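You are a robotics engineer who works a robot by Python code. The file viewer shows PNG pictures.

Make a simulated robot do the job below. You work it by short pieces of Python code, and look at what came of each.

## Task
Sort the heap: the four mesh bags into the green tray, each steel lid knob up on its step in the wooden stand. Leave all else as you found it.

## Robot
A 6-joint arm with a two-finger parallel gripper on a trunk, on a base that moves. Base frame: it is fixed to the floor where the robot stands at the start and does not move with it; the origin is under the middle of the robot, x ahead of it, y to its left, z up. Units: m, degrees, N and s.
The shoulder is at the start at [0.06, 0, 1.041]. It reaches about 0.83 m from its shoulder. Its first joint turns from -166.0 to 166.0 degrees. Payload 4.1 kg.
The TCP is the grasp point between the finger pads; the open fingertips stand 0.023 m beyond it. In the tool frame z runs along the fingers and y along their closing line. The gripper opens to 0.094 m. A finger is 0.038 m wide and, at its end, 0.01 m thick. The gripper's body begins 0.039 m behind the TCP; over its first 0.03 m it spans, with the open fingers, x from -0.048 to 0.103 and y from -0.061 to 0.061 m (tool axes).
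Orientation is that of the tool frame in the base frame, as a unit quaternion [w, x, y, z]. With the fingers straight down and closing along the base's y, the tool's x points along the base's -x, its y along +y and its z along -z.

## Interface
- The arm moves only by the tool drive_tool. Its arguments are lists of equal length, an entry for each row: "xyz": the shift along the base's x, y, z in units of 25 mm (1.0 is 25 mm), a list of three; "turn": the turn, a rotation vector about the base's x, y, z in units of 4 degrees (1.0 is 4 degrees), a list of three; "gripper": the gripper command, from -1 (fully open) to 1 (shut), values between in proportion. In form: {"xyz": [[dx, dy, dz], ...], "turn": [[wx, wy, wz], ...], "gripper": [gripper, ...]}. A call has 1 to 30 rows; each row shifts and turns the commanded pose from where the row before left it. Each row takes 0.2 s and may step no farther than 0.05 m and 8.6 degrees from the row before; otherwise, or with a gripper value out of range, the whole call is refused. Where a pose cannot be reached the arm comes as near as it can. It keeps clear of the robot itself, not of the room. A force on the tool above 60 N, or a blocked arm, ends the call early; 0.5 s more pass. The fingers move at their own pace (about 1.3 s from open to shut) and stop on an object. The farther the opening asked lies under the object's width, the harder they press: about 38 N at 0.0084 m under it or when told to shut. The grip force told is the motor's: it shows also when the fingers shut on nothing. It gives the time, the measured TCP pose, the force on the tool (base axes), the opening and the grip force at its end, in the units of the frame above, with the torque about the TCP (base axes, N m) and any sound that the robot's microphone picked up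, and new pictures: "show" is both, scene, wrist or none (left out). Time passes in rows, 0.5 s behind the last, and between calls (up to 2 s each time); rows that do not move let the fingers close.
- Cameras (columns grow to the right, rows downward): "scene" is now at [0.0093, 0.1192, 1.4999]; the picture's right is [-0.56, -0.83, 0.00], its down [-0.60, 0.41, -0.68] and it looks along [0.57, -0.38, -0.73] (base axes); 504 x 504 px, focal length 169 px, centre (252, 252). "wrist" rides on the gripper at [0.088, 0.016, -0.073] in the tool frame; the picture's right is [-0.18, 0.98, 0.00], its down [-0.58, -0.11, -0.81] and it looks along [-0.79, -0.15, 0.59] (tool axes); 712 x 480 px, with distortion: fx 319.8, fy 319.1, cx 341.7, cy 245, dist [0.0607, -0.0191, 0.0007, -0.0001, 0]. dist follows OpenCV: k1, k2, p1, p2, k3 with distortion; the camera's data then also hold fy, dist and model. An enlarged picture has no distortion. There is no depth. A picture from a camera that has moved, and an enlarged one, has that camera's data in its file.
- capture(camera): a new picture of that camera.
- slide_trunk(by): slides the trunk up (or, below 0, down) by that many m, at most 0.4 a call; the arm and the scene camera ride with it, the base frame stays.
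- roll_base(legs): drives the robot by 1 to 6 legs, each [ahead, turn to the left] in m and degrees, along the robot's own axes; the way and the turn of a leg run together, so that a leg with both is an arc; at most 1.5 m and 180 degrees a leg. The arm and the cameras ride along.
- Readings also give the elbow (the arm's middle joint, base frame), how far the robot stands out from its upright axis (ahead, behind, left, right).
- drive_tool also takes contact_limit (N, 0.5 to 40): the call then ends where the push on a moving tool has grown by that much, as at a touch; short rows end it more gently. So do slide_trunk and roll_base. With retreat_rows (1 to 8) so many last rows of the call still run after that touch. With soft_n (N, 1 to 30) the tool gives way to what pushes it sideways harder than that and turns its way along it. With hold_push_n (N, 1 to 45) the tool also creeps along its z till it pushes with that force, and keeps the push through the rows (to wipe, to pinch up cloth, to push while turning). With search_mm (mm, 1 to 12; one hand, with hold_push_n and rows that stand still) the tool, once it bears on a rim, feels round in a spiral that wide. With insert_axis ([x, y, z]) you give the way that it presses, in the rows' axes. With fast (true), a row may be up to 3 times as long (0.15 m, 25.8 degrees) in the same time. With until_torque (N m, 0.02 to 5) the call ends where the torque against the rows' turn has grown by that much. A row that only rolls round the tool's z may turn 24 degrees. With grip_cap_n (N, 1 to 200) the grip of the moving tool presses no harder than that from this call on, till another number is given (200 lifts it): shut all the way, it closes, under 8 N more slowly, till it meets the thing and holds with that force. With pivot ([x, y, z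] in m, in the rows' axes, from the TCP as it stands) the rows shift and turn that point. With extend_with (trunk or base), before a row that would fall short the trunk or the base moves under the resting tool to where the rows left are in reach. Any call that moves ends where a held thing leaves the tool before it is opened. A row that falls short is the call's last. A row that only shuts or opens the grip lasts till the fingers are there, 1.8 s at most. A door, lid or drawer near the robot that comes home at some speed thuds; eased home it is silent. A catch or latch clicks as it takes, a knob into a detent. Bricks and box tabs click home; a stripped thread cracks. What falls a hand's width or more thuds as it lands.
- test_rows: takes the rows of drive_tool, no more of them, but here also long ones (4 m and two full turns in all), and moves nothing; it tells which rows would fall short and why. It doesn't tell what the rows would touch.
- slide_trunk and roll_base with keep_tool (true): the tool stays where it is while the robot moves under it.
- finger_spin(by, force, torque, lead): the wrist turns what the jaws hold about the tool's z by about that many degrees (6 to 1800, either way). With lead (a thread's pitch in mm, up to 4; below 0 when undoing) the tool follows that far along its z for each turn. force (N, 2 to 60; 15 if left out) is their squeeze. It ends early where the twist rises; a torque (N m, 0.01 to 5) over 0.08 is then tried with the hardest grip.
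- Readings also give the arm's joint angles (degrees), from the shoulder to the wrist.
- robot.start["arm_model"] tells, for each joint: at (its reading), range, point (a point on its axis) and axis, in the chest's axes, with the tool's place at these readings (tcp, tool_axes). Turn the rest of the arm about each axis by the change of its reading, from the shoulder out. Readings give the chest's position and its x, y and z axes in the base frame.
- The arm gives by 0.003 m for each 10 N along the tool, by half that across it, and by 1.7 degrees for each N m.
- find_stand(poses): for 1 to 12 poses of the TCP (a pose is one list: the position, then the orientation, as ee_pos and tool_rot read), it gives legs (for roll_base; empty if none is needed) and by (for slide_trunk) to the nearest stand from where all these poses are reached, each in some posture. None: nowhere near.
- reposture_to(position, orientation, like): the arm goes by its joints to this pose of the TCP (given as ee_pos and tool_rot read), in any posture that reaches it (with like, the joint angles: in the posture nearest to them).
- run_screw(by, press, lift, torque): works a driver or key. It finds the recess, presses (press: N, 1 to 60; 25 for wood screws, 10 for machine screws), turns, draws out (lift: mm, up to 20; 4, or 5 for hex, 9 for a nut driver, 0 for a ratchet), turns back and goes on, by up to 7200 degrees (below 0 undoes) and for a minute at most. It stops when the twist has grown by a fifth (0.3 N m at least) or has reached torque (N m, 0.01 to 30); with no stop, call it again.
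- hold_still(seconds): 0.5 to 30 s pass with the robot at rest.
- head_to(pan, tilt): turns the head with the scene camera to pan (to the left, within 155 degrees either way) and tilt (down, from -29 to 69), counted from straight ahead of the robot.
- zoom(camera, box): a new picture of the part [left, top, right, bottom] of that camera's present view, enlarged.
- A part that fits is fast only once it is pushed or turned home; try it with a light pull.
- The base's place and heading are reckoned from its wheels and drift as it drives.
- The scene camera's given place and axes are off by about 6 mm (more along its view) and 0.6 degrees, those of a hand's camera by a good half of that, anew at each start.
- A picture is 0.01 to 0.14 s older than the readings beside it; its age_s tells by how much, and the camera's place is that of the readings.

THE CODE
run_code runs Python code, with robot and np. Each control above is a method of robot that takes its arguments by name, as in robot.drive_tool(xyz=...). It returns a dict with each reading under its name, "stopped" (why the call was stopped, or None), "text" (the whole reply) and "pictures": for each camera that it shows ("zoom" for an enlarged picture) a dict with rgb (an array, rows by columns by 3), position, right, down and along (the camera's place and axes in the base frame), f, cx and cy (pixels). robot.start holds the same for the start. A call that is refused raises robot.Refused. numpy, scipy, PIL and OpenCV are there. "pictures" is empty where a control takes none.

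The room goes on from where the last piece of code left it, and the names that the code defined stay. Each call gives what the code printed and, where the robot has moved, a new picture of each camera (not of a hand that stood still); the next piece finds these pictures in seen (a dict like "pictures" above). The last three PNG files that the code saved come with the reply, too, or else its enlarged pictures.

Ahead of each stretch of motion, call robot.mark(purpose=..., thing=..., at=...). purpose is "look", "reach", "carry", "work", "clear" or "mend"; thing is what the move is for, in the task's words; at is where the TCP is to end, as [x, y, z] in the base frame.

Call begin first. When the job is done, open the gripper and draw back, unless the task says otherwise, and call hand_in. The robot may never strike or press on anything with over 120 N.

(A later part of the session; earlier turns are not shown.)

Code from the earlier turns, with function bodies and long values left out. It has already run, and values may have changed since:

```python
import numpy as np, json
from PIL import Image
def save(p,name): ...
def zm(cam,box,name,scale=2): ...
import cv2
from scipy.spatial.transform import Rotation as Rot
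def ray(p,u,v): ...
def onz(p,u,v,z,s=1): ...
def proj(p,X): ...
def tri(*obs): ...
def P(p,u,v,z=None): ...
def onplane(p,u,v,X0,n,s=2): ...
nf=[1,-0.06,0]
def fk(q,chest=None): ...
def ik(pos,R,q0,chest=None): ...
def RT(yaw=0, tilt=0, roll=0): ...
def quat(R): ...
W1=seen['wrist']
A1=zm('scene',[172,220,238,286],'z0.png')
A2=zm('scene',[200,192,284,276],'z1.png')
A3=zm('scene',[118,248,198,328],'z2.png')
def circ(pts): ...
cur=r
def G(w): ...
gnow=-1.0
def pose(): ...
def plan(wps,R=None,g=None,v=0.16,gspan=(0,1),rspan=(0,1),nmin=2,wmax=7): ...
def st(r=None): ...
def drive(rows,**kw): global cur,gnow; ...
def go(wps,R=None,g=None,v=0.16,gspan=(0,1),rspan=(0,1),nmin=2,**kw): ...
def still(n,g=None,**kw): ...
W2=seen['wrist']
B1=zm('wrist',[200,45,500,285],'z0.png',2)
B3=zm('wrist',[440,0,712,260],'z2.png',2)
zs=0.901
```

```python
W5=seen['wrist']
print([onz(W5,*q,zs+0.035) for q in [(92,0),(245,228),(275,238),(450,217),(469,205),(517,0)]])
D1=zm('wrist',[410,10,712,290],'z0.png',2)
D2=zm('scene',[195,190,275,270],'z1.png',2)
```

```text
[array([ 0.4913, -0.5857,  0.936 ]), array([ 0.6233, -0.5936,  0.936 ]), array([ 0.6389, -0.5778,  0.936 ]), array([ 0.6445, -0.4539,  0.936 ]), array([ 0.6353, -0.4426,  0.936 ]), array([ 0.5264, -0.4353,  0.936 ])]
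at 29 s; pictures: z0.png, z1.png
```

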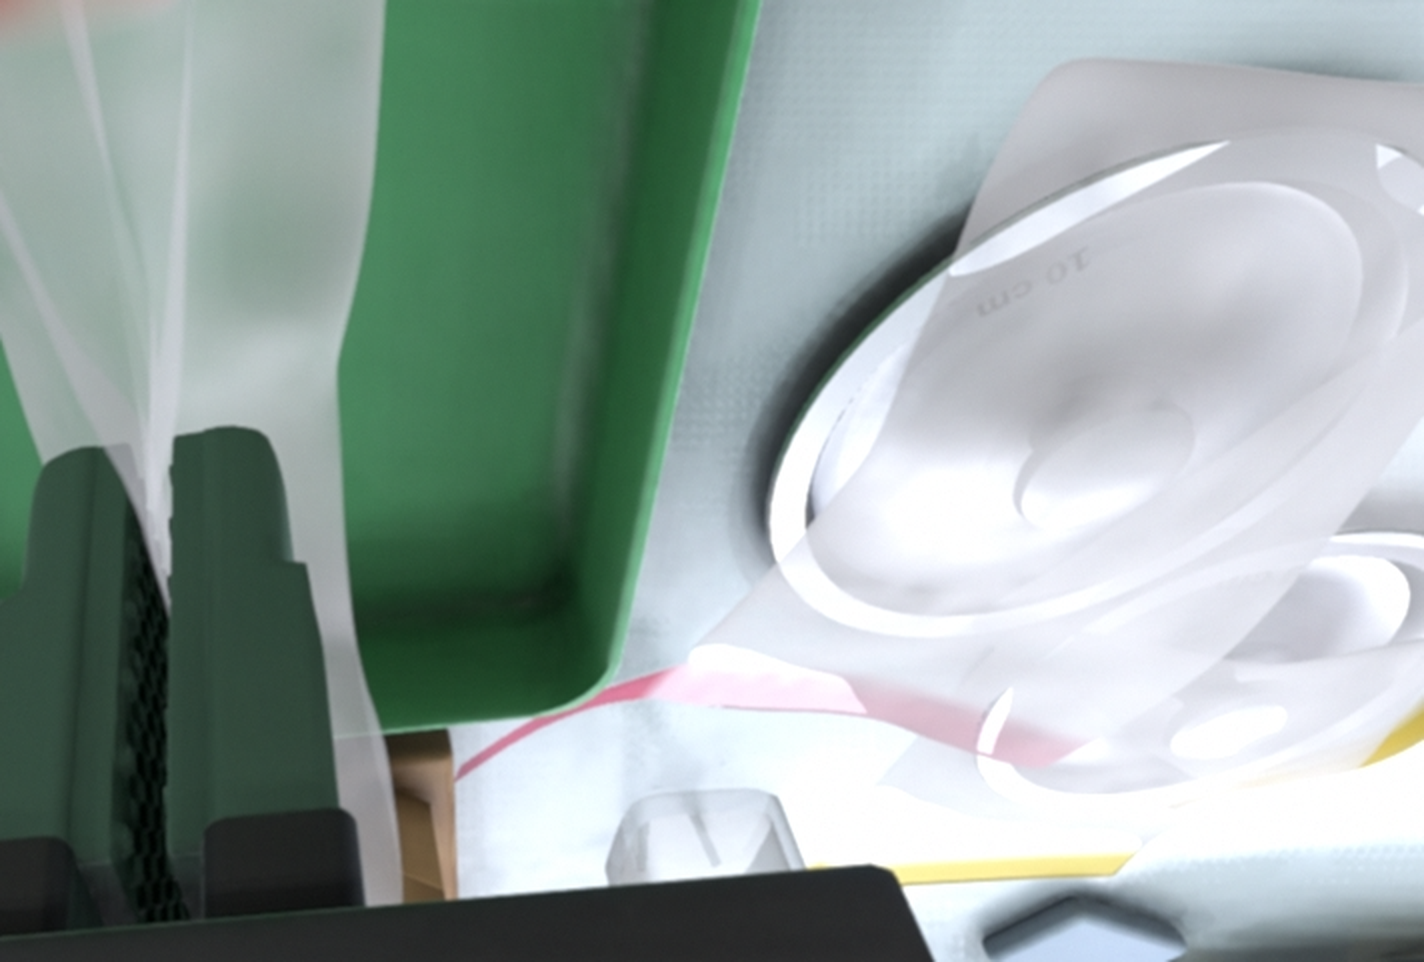

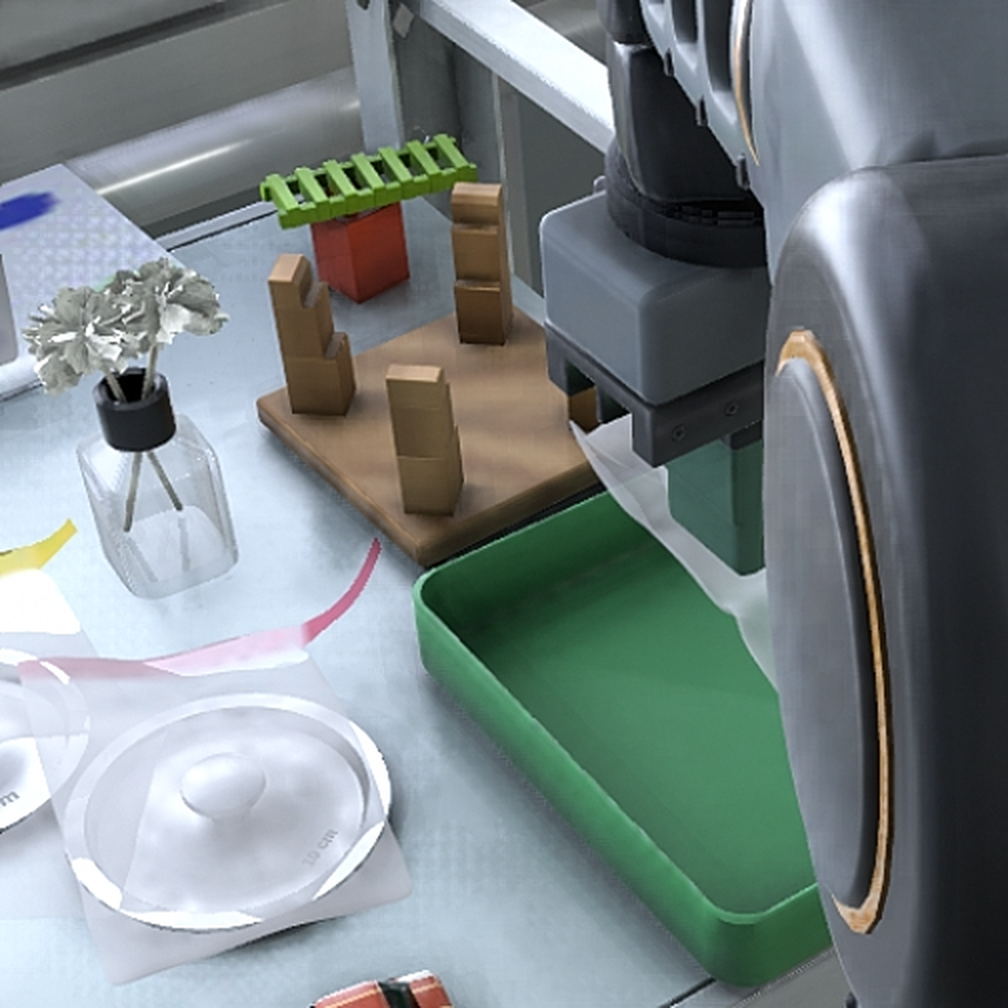

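```python
go([[0.558,-0.513,0.938]],RT(-3),v=0.12)
robot.mark(purpose='clear',thing='red-banded mesh bag',at=[0.565,-0.49,1.03])
still(3,G(0.05))
go([[0.558,-0.513,0.985],[0.575,-0.49,1.03]],v=0.15)
```

```text
{'stopped': None, 'clock': 30.7, 'ee_pos': [0.5577, -0.5122, 0.9379], 'tool_rot': [-0.004, 0.028, 1.0, -0.002], 'force': [0.7, 0.5, 0.2], 'torque': [-0.01, 0.03, 0.02], 'opening': 0.0031, 'gripper_force': 14.7, 'joint angles': [26.0, 10.5, 0.0, 107.5, -0.5, 62.3, -27.2], 'elbow': [0.2871, -0.3528, 1.2408]}
{'stopped': None, 'clock': 32.2, 'ee_pos': [0.5578, -0.5119, 0.9383], 'tool_rot': [-0.003, 0.028, 1.0, -0.002], 'force': [0.3, 0.7, 0.6], 'torque': [0.01, 0.01, -0.01], 'opening': 0.0497, 'gripper_force': 0.1, 'joint angles': [26.0, 10.4, 0.0, 107.5, -0.3, 62.3, -27.4], 'elbow': [0.2894, -0.3528, 1.2399]}
{'stopped': None, 'clock': 33.6, 'ee_pos': [0.5769, -0.4915, 1.0289], 'tool_rot': [-0.003, 0.028, 1.0, -0.001], 'force': [1.0, 0.3, -0.2], 'torque': [-0.03, 0.01, -0.04], 'opening': 0.0497, 'gripper_force': 0.1, 'joint angles': [22.0, 7.7, 0.0, 95.1, -0.3, 77.5, -23.5], 'elbow': [0.2766, -0.3377, 1.2474]}
at 34 s; pictures: scene, wrist
```

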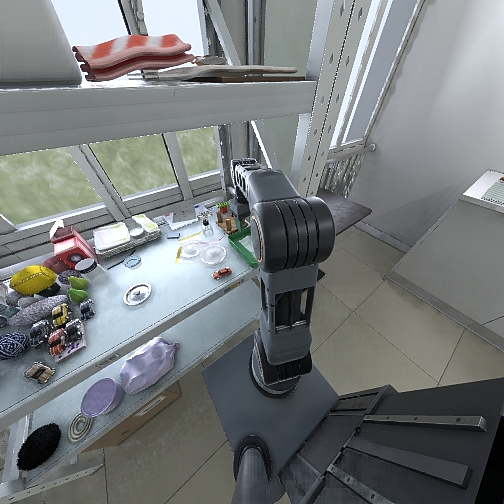

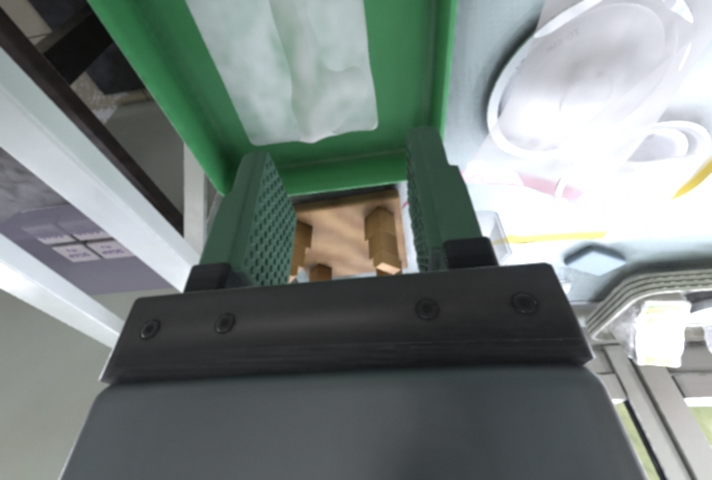

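```python
W6=seen['wrist']
E1=zm('wrist',[420,0,712,270],'z0.png',2)
E2=zm('wrist',[275,170,425,290],'z1.png',2)
E3=zm('scene',[168,196,240,268],'z2.png',2)
F={'pinkc1':((300,42),(1068,60)),'pinkband':((764,726),(1090,745)),'pinkband2':((372,612),(690,662)),'yA1':((973,848),(1118,873)),'knob9':((899,686),(1230,732)),'knob10':((562,424),(1107,468))}
for k,(a,b) in F.items(): 
    X,e=tri((B1,a[0]/2,a[1]/2),(D1,b[0]/2,b[1]/2));print(k,X,round(e[0],4))
dS=np.array([0.009,-0.008,0])
print('pink',[P(A1,*q,zs+.004)+dS for q in [(374,346),(808,192),(720,320),(850,625),(490,735)]])
print('yellowA',[P(A1,*q)+dS for q in [(93,307),(437,171),(405,225)]],P(A1,197,512,zs+.02)+dS,P(A1,460,425,zs+.01)+dS)
print('yellowB',[P(A1,*q)+dS for q in [(41,651),(155,367),(505,625),(552,425)]])
print('bottle',P(A1,565,210)+dS,[P(A1,*q)+dS for q in [(515,265),(638,230),(490,200)]])
b=P(A1,565,210)
for q in [(25,340),(225,310),(160,262),(60,385),(135,400)]: print(q,onplane(D2,*q,b,[0.94,-0.34,0])+dS)
```

```text
pinkc1 [ 0.5613 -0.3794  0.9011] 0.0001
pinkband [ 0.7112 -0.3297  0.9189] 0.0023
pinkband2 [ 0.6796 -0.415   0.9004] 0.0001
yA1 [ 0.8024 -0.2812  0.9009] 0.0
knob9 [ 0.713  -0.2988  0.9149] 0.0012
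knob10 [ 0.6276 -0.3553  0.9142] 0.0003
pink [array([ 0.7285, -0.3317,  0.905 ]), array([ 0.7086, -0.4609,  0.905 ]), array([ 0.6774, -0.4119,  0.905 ]), array([ 0.5608, -0.3787,  0.905 ]), array([ 0.5862, -0.292 ,  0.905 ])]
yellowA [array([ 0.7977, -0.2781,  0.901 ]), array([ 0.7908, -0.3819,  0.901 ]), array([ 0.7744, -0.3631,  0.901 ])] [ 0.683  -0.2649  0.921 ] [ 0.6795 -0.334   0.911 ]
yellowB [array([ 0.6838, -0.2181,  0.901 ]), array([ 0.7633, -0.2818,  0.901 ]), array([ 0.6186, -0.3125,  0.901 ]), array([ 0.6742, -0.3564,  0.901 ])]
bottle [ 0.7509 -0.4029  0.901 ] [array([ 0.7385, -0.3798,  0.901 ]), array([ 0.7296, -0.4151,  0.901 ]), array([ 0.7689, -0.3879,  0.901 ])]
(25, 340) [ 0.7613 -0.3743  0.9983]
(225, 310) [ 0.7396 -0.4343  0.9955]
(160, 262) [ 0.7454 -0.4183  1.0174]
(60, 385) [ 0.759  -0.3807  0.9791]
(135, 400) [ 0.7514 -0.4015  0.9676]
at 34 s; pictures: z0.png, z1.png, z2.png
```

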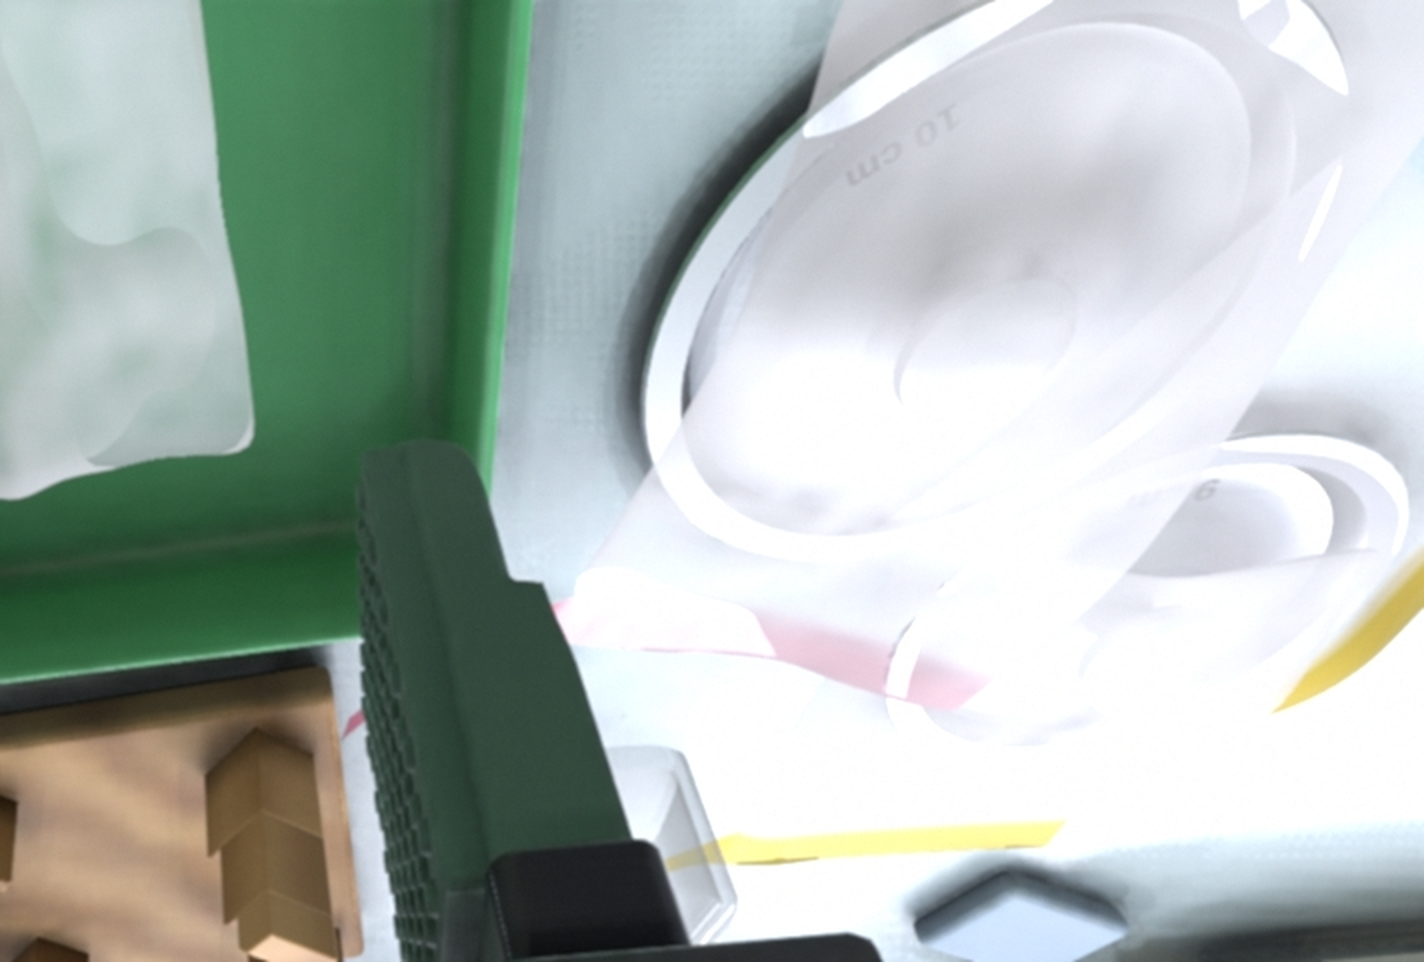

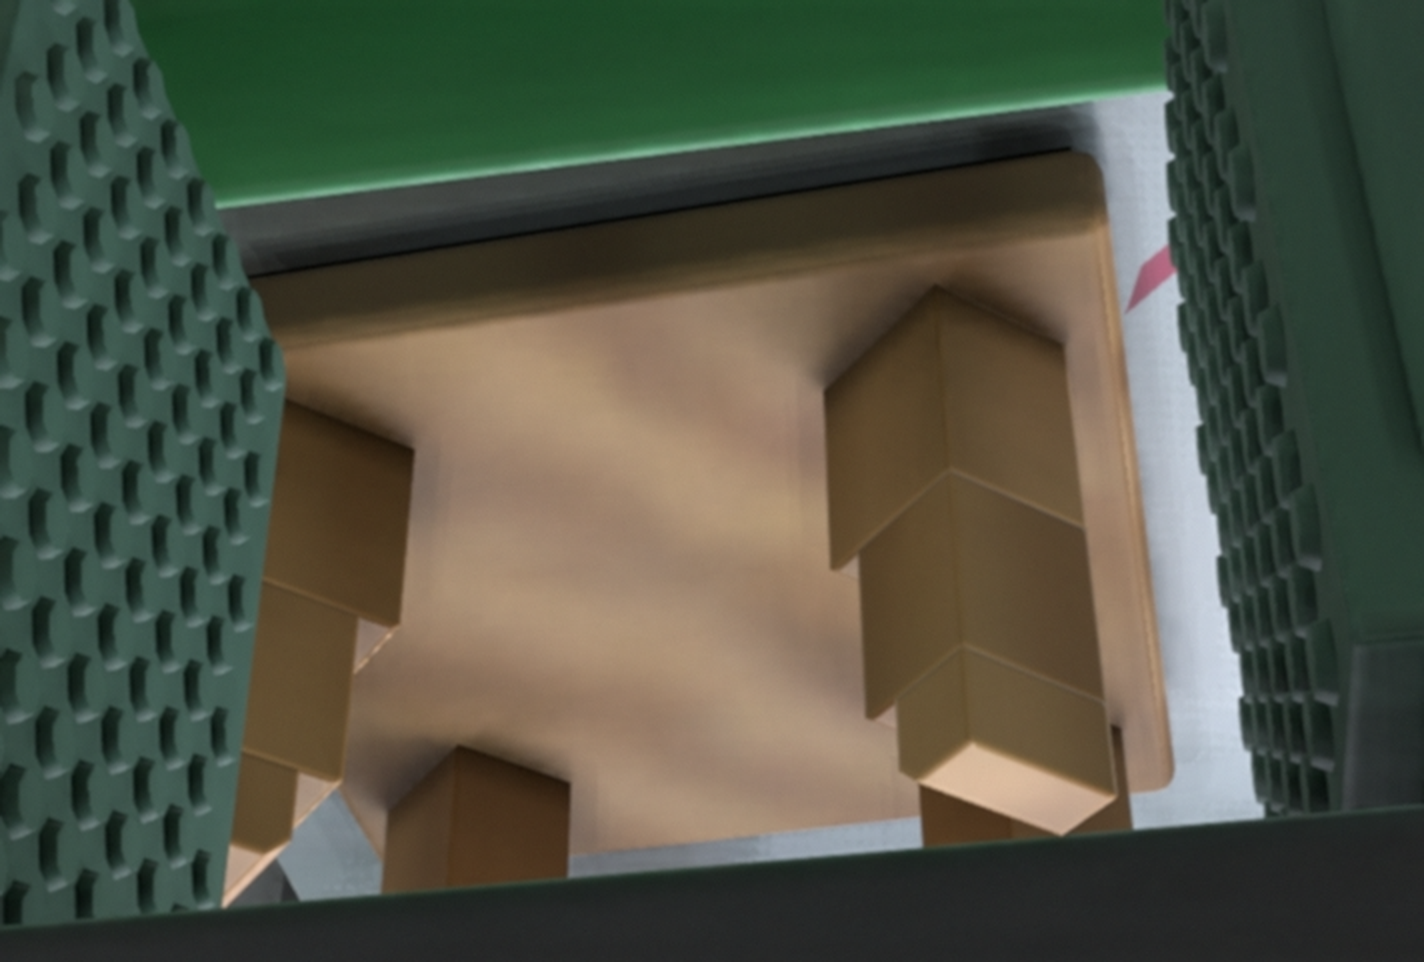

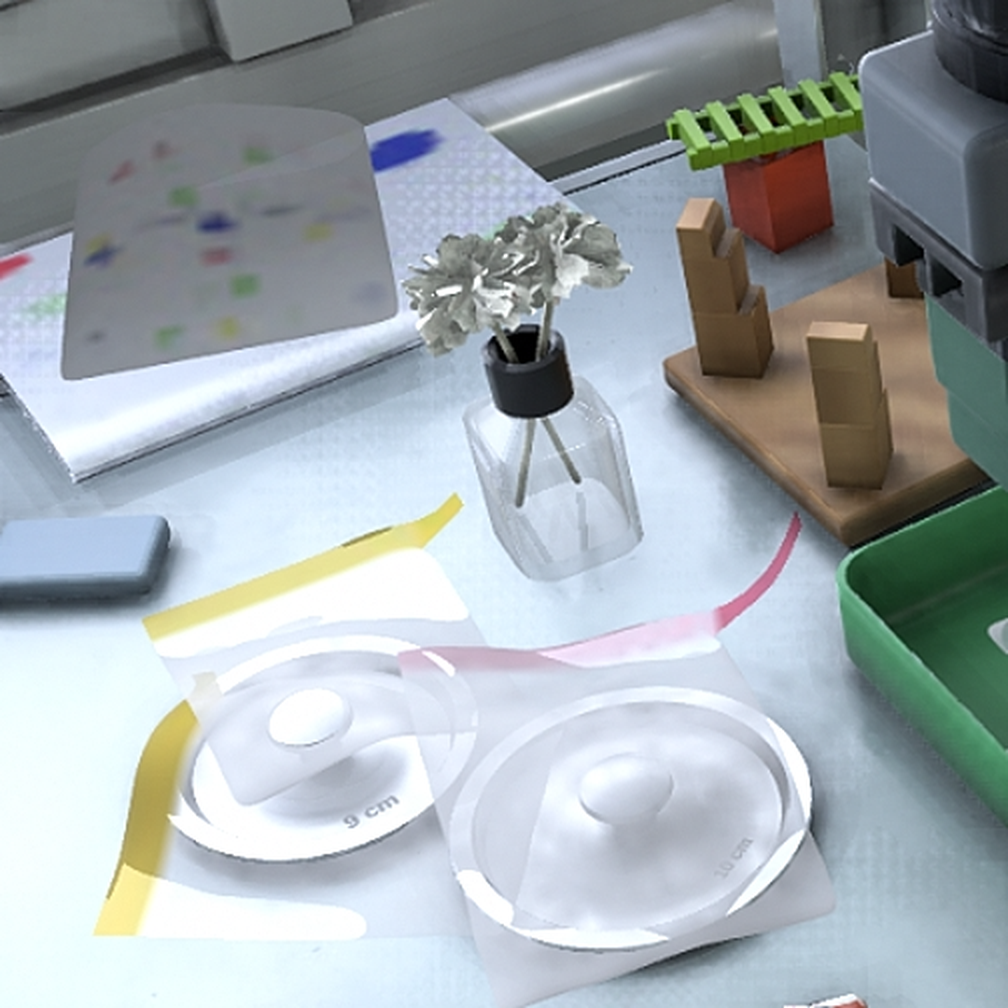

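```python
def ortho(p,z,xr,yr,res=0.00025,off=(0,0,0),lo=None,hi=None,grid=True):
    xs=np.arange(xr[1],xr[0],-res);ys=np.arange(yr[1],yr[0],-res)
    Xg,Yg=np.meshgrid(xs,ys,indexing='ij');pts=np.stack([Xg.ravel(),Yg.ravel(),np.full(Xg.size,z)],1)-np.array(off)
    uv=proj(p,pts).astype(np.float32).reshape(len(xs),len(ys),2)
    im=cv2.remap(p['rgb'],uv[...,0],uv[...,1],cv2.INTER_CUBIC)
    if lo is not None: im=np.clip((im.astype(float)-lo)/(hi-lo)*255,0,255).astype(np.uint8)
    im=np.ascontiguousarray(im)
    f=lambda x,y:(int(round((yr[1]-y)/res)),int(round((xr[1]-x)/res)))
    if grid:
        for x in np.arange(np.ceil(xr[0]/.02)*.02,xr[1],.02):
            cv2.putText(im,f'{x:.2f}',(2,f(x,0)[1]),0,.45,(200,0,0),1)
            for y in np.arange(np.ceil(yr[0]/.02)*.02,yr[1],.02): cv2.circle(im,f(x,y),2,(255,0,0),-1)
        for y in np.arange(np.ceil(yr[0]/.02)*.02,yr[1],.02): cv2.putText(im,f'{y:.2f}',(f(0,y)[0]-20,12),0,.45,(200,0,0),1)
    return im,f
def drawf(im,f,c,yaw,w):
    R=Rot.from_euler('z',yaw,degrees=True).as_matrix()[:2,:2]
    for s in(-1,1):
        q=[np.array(c)+R@np.array(a) for a in [(-.019,s*w/2),(.019,s*w/2),(.019,s*(w/2+.01)),(-.019,s*(w/2+.01))]]
        cv2.polylines(im,[np.array([f(*a) for a in q])],True,(0,160,0),1)
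for i,(p,o) in enumerate([(A1,dS),(B1,(0,0,0))]):
    im,f=ortho(p,0.911,(0.54,0.82),(-0.46,-0.20),off=o,lo=140,hi=255)
    drawf(im,f,(0.590,-0.352),-3,0.04);Image.fromarray(im).save(f'z{i}.png')
```

```text
at 34 s; pictures: z0.png, z1.png
```

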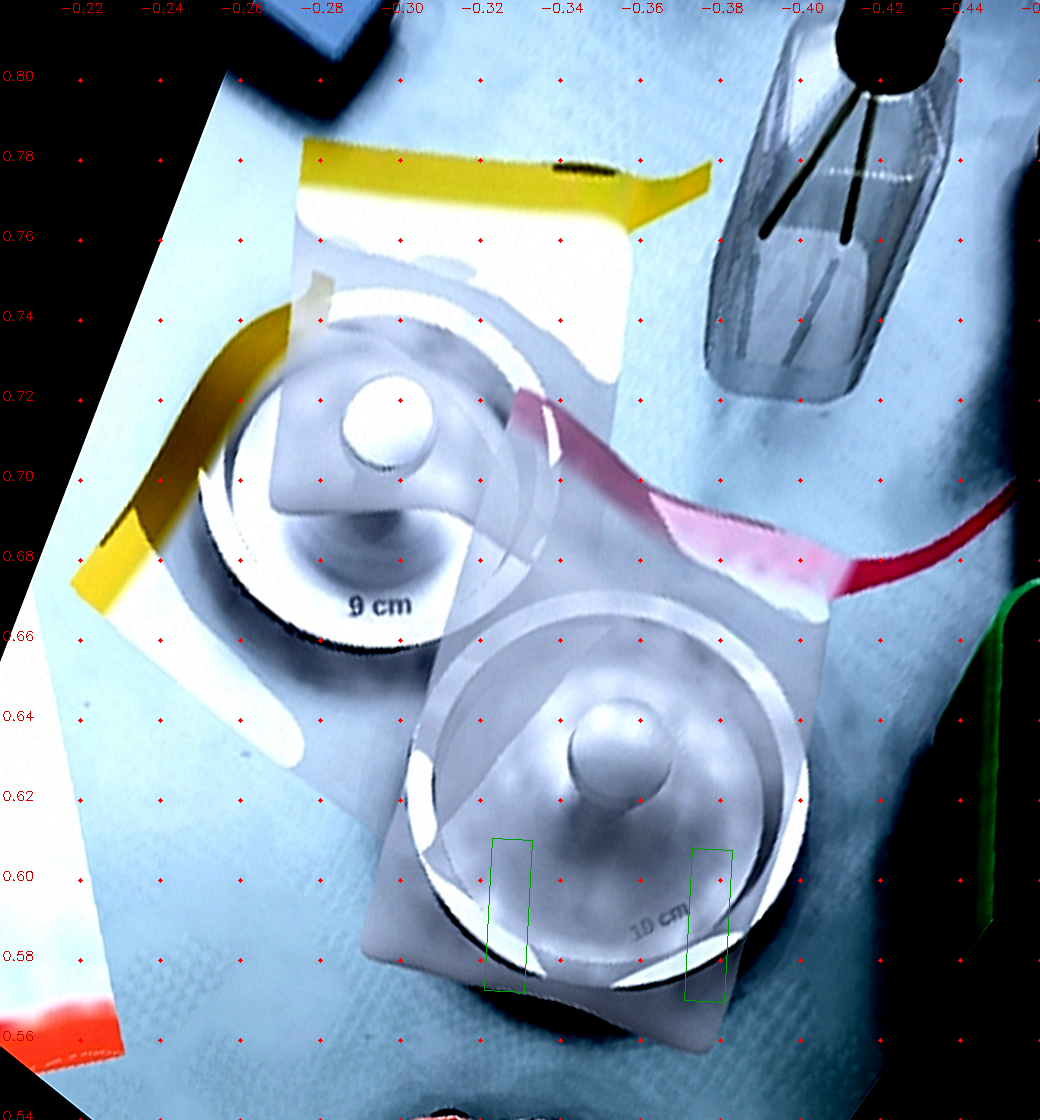

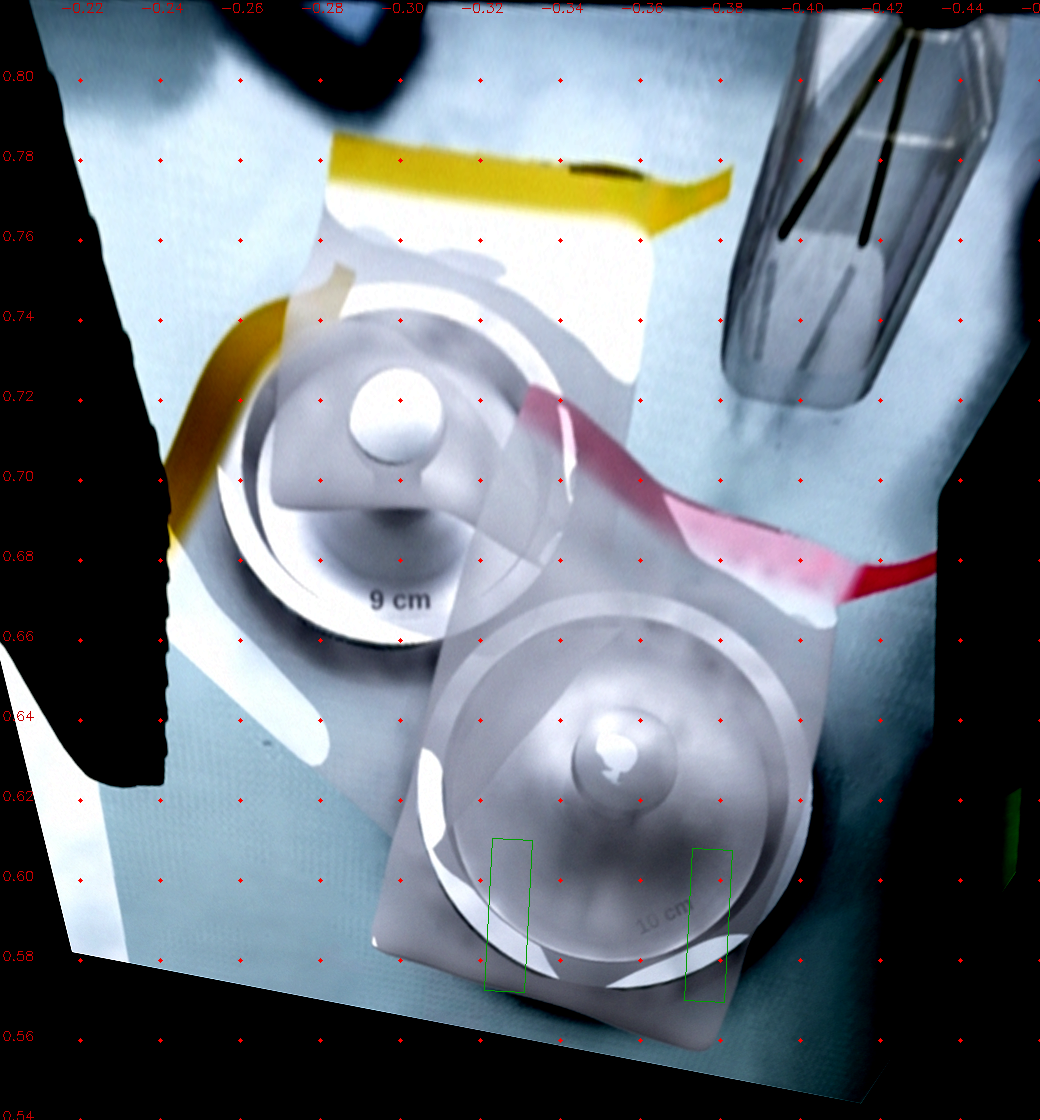

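```python
robot.mark(purpose='reach',thing='pink-banded mesh bag',at=[0.588,-0.353,0.934])
go([[0.584,-0.40,1.015],[0.588,-0.353,0.952]],RT(-3),G(0.040),v=0.16)
W7=robot.capture(camera='wrist')['pictures']['wrist']
F1=zm('wrist',[150,30,550,300],'z0.png',2)
```

```text
{'stopped': None, 'clock': 35.4, 'ee_pos': [0.5848, -0.3524, 0.9509], 'tool_rot': [0.001, 0.024, 1.0, -0.001], 'force': [-0.5, 0.1, 0.4], 'torque': [0.01, 0.03, 0.03], 'opening': 0.0405, 'gripper_force': 0.1, 'joint angles': [2.6, 4.7, 0.0, 112.3, 0.1, 62.9, -4.6], 'elbow': [0.2697, -0.3151, 1.2482]}
at 35 s; pictures: scene, wrist, z0.png
```

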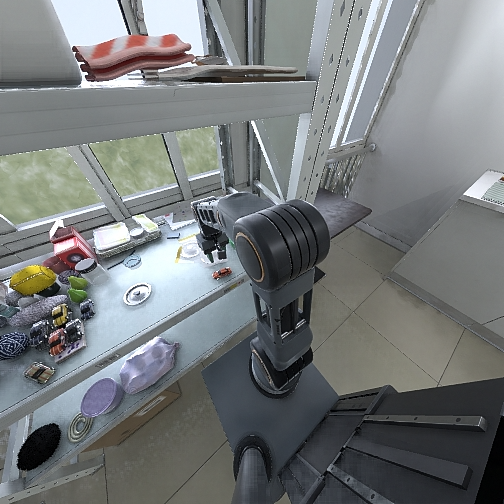

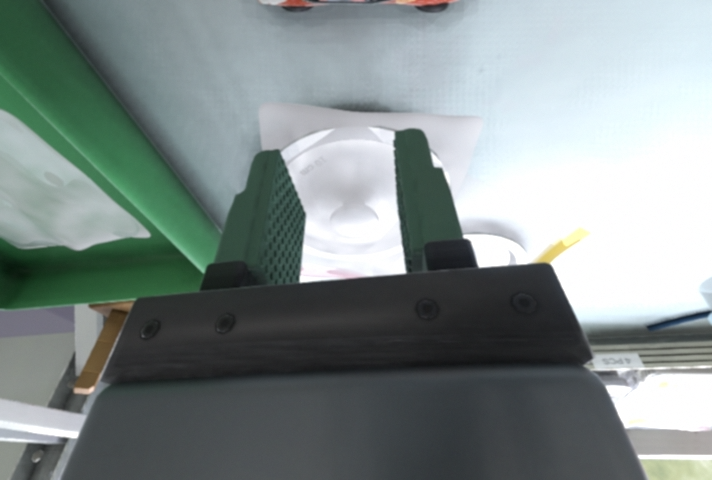

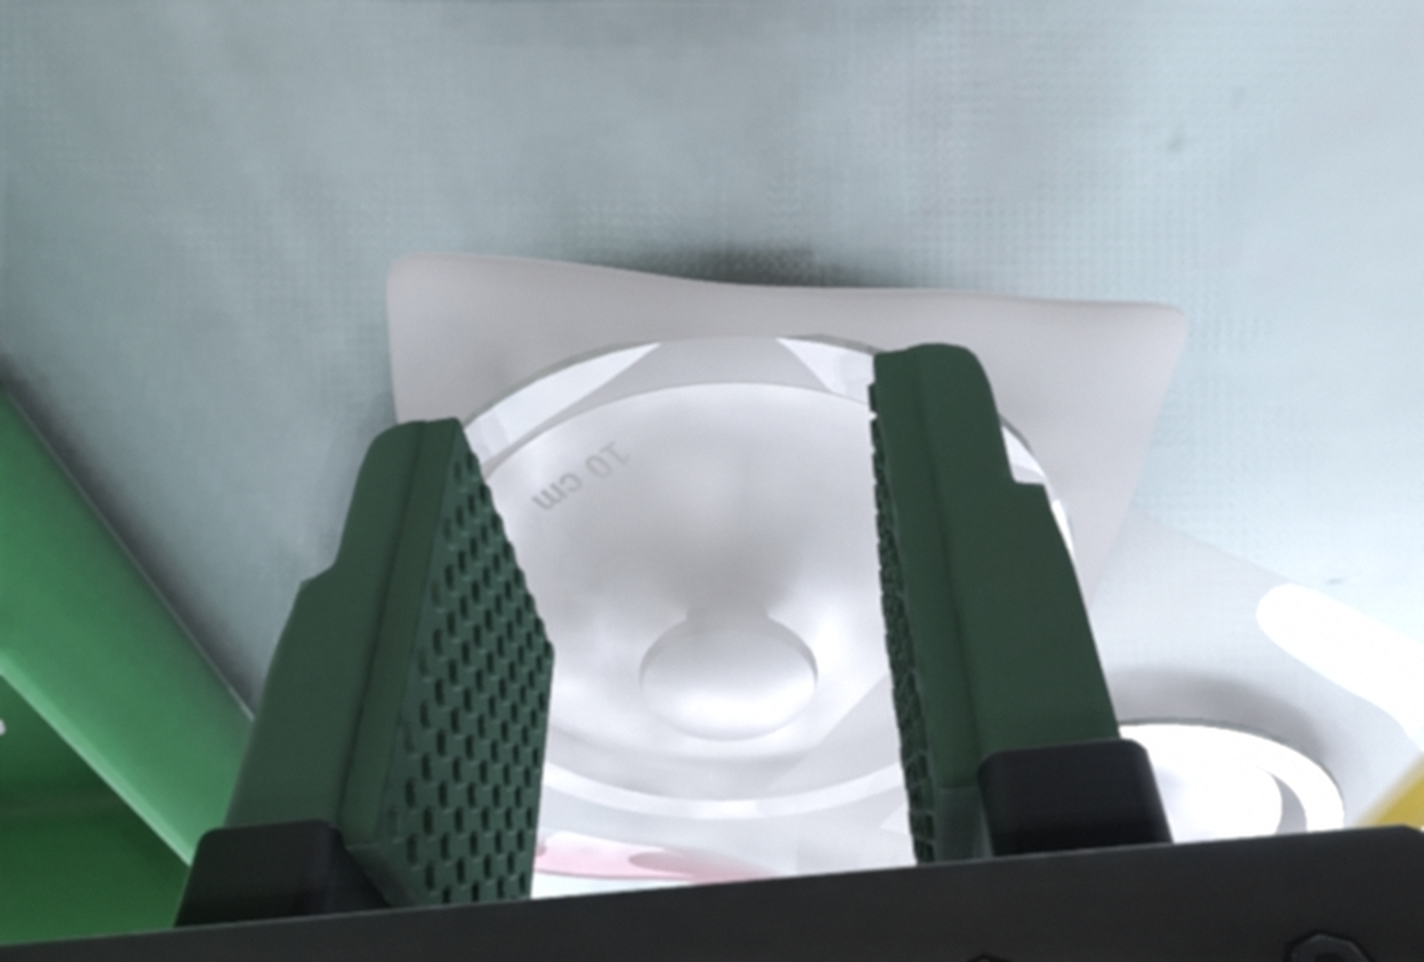

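```python
p,R=pose()
for sx in(-.019,.019):
  for sy in(-.02025,.02025): print(sx,sy,proj(F1,p+R.apply([sx,sy,0.023]))*2)
print(tri((F1,729/2,675/2),(B1,562/2,424/2),(D1,1107/2,468/2)))
print(circ([P(F1,*q,0.909) for q in [(740,336),(550,370),(1020,445),(1075,560),(720,818),(560,790),(880,795)]]))
print(P(F1,729,612,0.916),P(F1,641,680,0.916),P(F1,817,677,0.916),P(F1,729,738,0.916))
```

```text
-0.019 -0.02025 [[545.939  678.4413]]
-0.019 0.02025 [[869.1341 638.2114]]
0.019 -0.02025 [[441.0172 435.7027]]
0.019 0.02025 [[847.1523 371.4165]]
(array([ 0.6279, -0.3549,  0.9126]), [0.0017364589710339373, 0.0008250222847300797, 0.0012244820976009345])
(array([ 0.6205, -0.3533]), np.float64(0.048585078847587386))
[ 0.6088 -0.3509  0.916 ] [ 0.6195 -0.3659  0.916 ] [ 0.6246 -0.3414  0.916 ] [ 0.6357 -0.3564  0.916 ]
at 35 s; pictures: none, as the robot has not moved
```

```python
go([[0.587,-0.354,0.924]],RT(-3),v=0.025,contact_limit=2.5)
if cur['ee_pos'][2]>0.928:
    robot.mark(purpose='work',thing='pink-banded mesh bag',at=cur['ee_pos'])
    drive(dict(xyz=[[0,0,0]]*5,turn=[[0,0,0]]*5,gripper=[gnow]*2+[1]*3),hold_push_n=4)
F2=zm('wrist',[150,30,550,300],'z0.png',2)
```

```text
{'stopped': "stopped in row 7: the force on the tool changed by as much as was asked; the commanded pose now lies on the row's line, as far along as the tool got", 'clock': 37.3, 'ee_pos': [0.5887, -0.3538, 0.9318], 'tool_rot': [0.001, 0.028, 1.0, 0.0], 'force': [-0.6, -0.2, 0.9], 'torque': [0.01, 0.03, 0.02], 'opening': 0.04, 'gripper_force': 0.1, 'joint angles': [2.7, 6.8, 0.0, 113.3, 0.1, 59.7, -4.3], 'elbow': [0.2802, -0.317, 1.2463]}
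{'stopped': None, 'clock': 43.3, 'ee_pos': [0.5881, -0.354, 0.9321], 'tool_rot': [0.0, 0.028, 1.0, 0.001], 'force': [-0.2, -0.8, 3.2], 'torque': [0.01, 0.01, -0.02], 'opening': 0.0033, 'gripper_force': 13.1, 'joint angles': [2.9, 6.8, 0.0, 113.4, 0.2, 59.8, -4.4], 'elbow': [0.2802, -0.317, 1.2463]}
at 43 s; pictures: scene, wrist, z0.png
```

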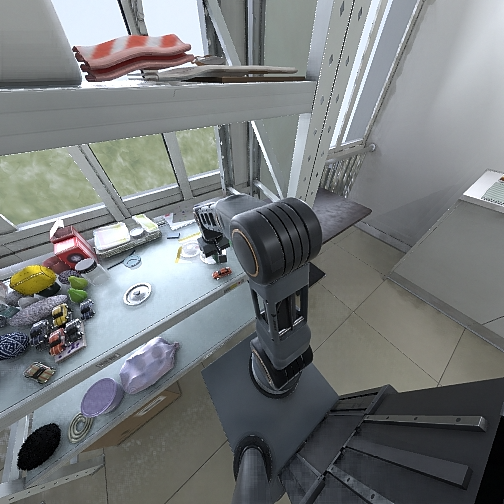

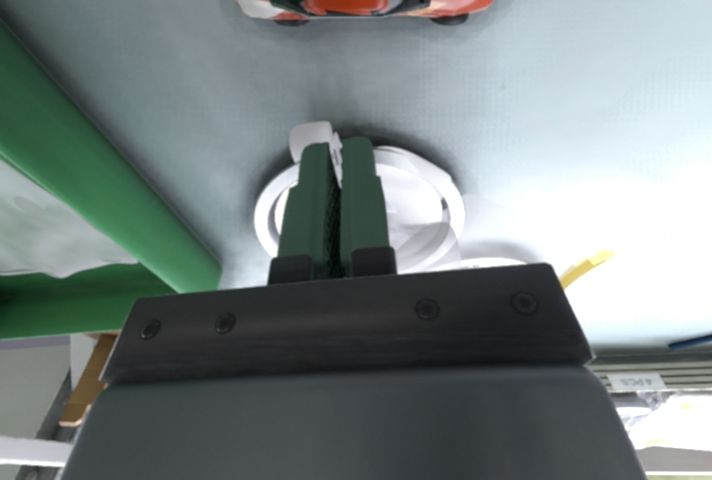

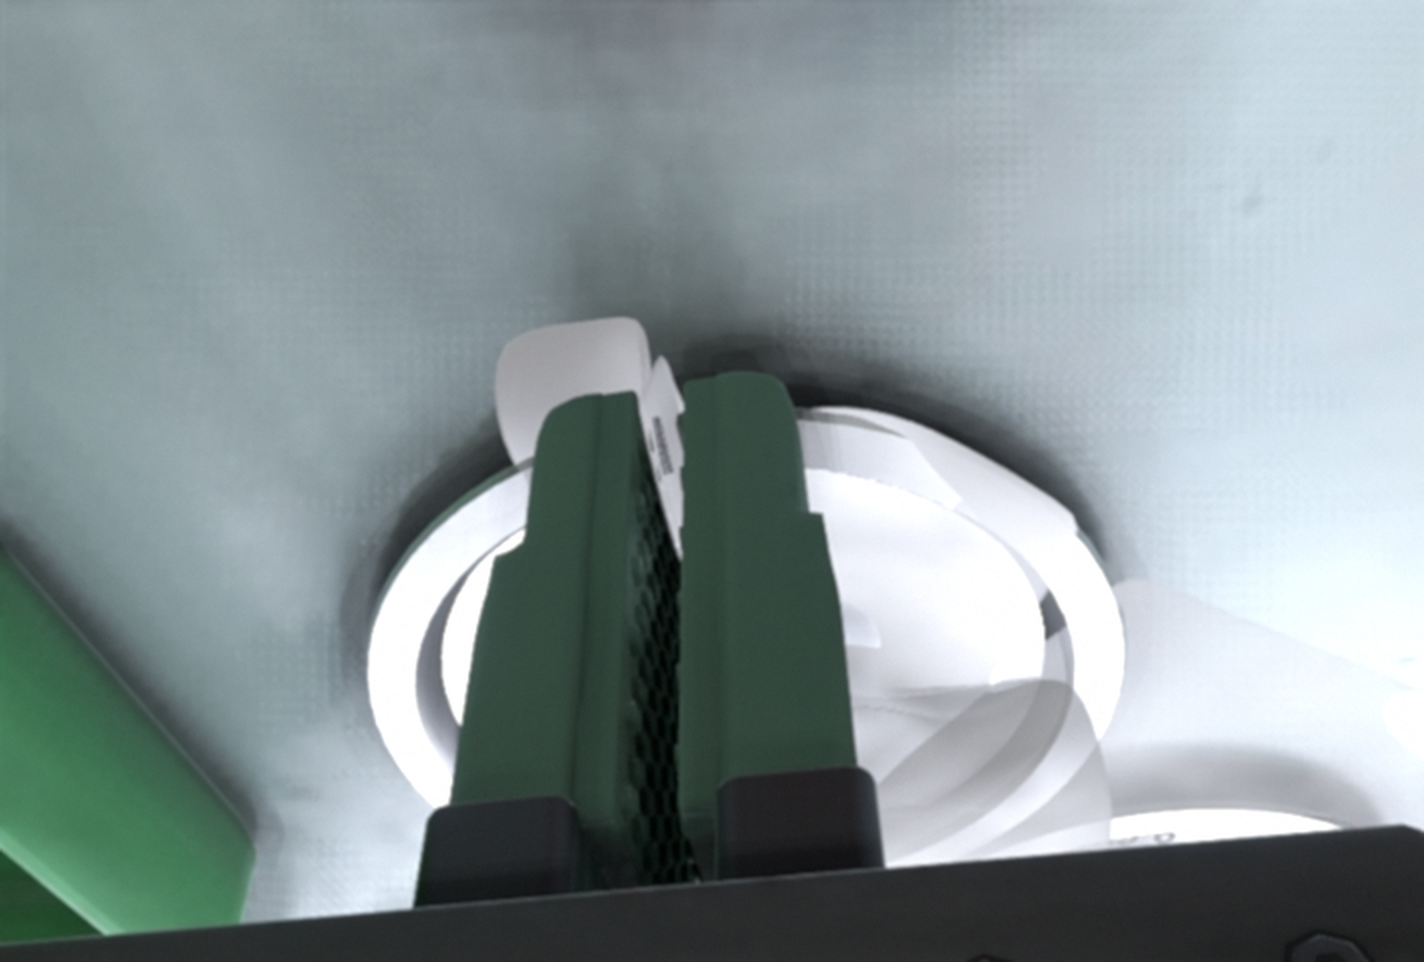

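```python
robot.mark(purpose='carry',thing='pink-banded mesh bag',at=[0.515,-0.513,0.945])
go([[0.585,-0.354,0.99],[0.56,-0.375,1.045]],RT(-3),v=0.12)
F3=zm('scene',[168,190,268,290],'z0.png',2)
```

```text
{'stopped': None, 'clock': 45.2, 'ee_pos': [0.5604, -0.3742, 1.0445], 'tool_rot': [0.0, 0.025, 1.0, 0.0], 'force': [0.2, 0.2, 0.0], 'torque': [0.02, 0.01, 0.01], 'opening': 0.0035, 'gripper_force': 13.5, 'joint angles': [6.5, -2.6, 0.0, 104.6, 0.0, 78.0, -8.3], 'elbow': [0.2299, -0.307, 1.2552]}
at 45 s; pictures: scene, wrist, z0.png
```

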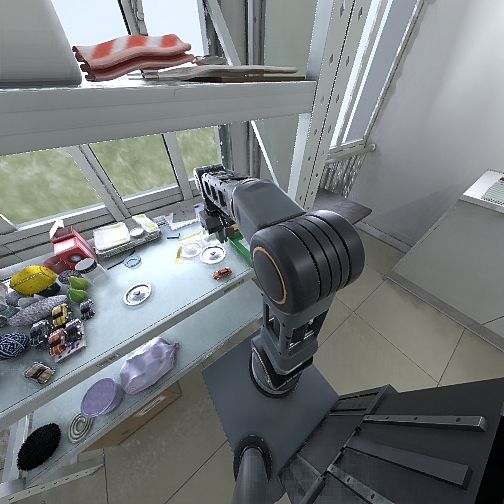

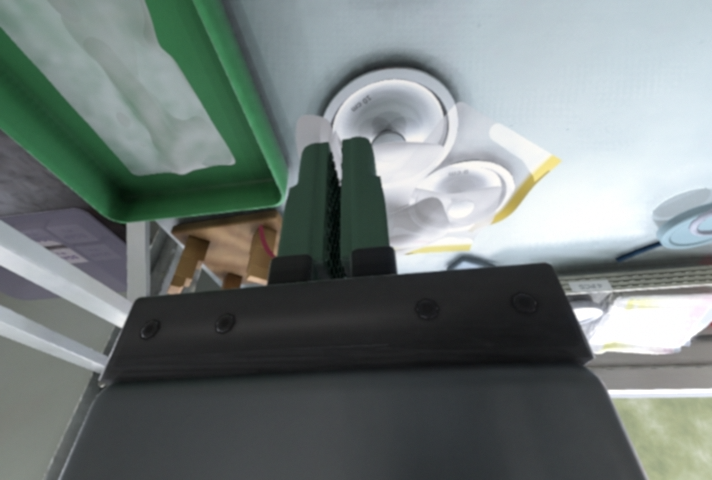

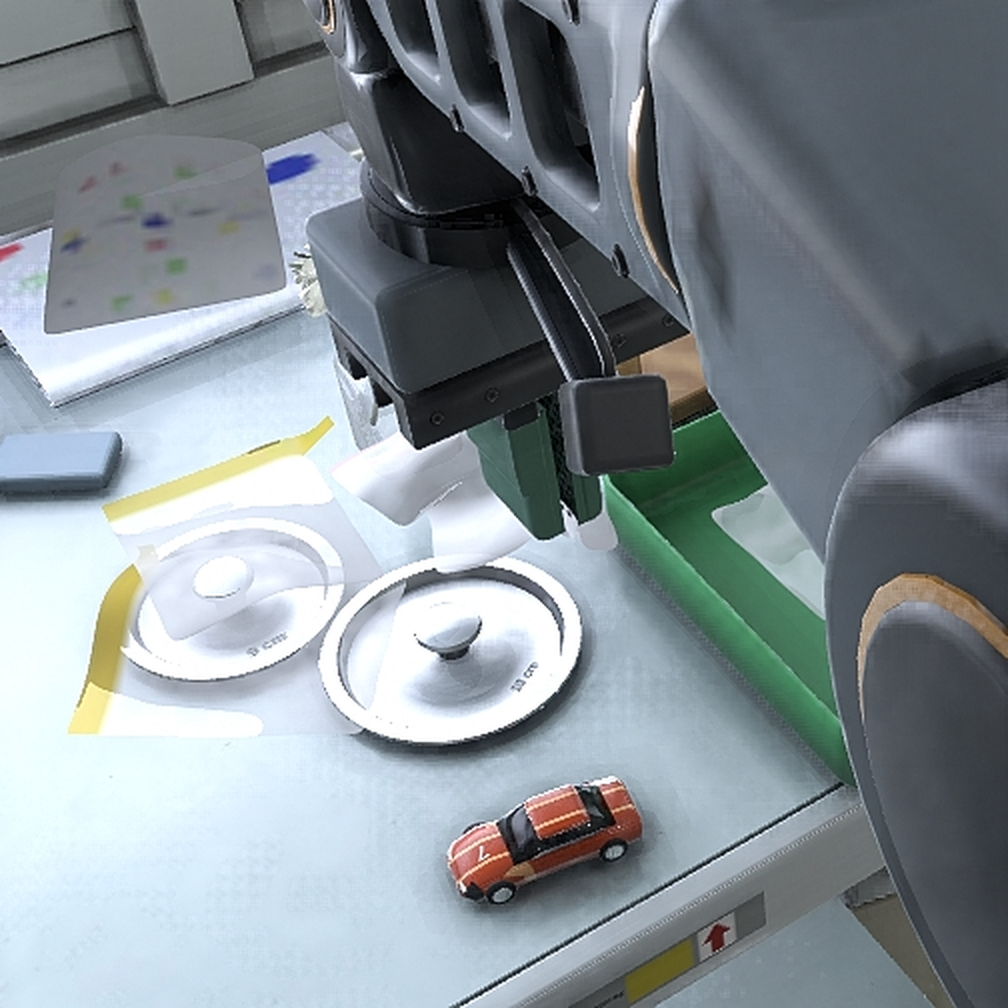

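```python
W8=seen['wrist']
for q in [(408,0),(430,70),(465,170),(343,50),(338,250)]: print(q,onplane(W1,*q,[0.45,-0.6,0],nf,1))
G1=zm('wrist',[230,50,570,290],'z0.png',2)
G2=zm('scene',[172,228,232,288],'z1.png',2)
print(P(F3,330,472,0.98),P(F3,330,472,1.0),P(F3,330,472,0.96))
print(onz(W8,262,232,0.98),onz(W8,262,232,1.0),onz(W8,262,232,0.96))
```

```text
(408, 0) [ 0.4508 -0.5859  0.4359]
(430, 70) [ 0.4509 -0.5852  0.6682]
(465, 170) [ 0.4511 -0.5823  0.8551]
(343, 50) [ 0.4442 -0.6959  0.5589]
(338, 250) [ 0.4439 -0.701   0.9282]
[ 0.6549 -0.3285  0.98  ] [ 0.6317 -0.3215  1.    ] [ 0.678  -0.3355  0.96  ]
[ 0.6265 -0.4446  0.98  ] [ 0.604 -0.431  1.   ] [ 0.6491 -0.4582  0.96  ]
at 46 s; pictures: z0.png, z1.png
```

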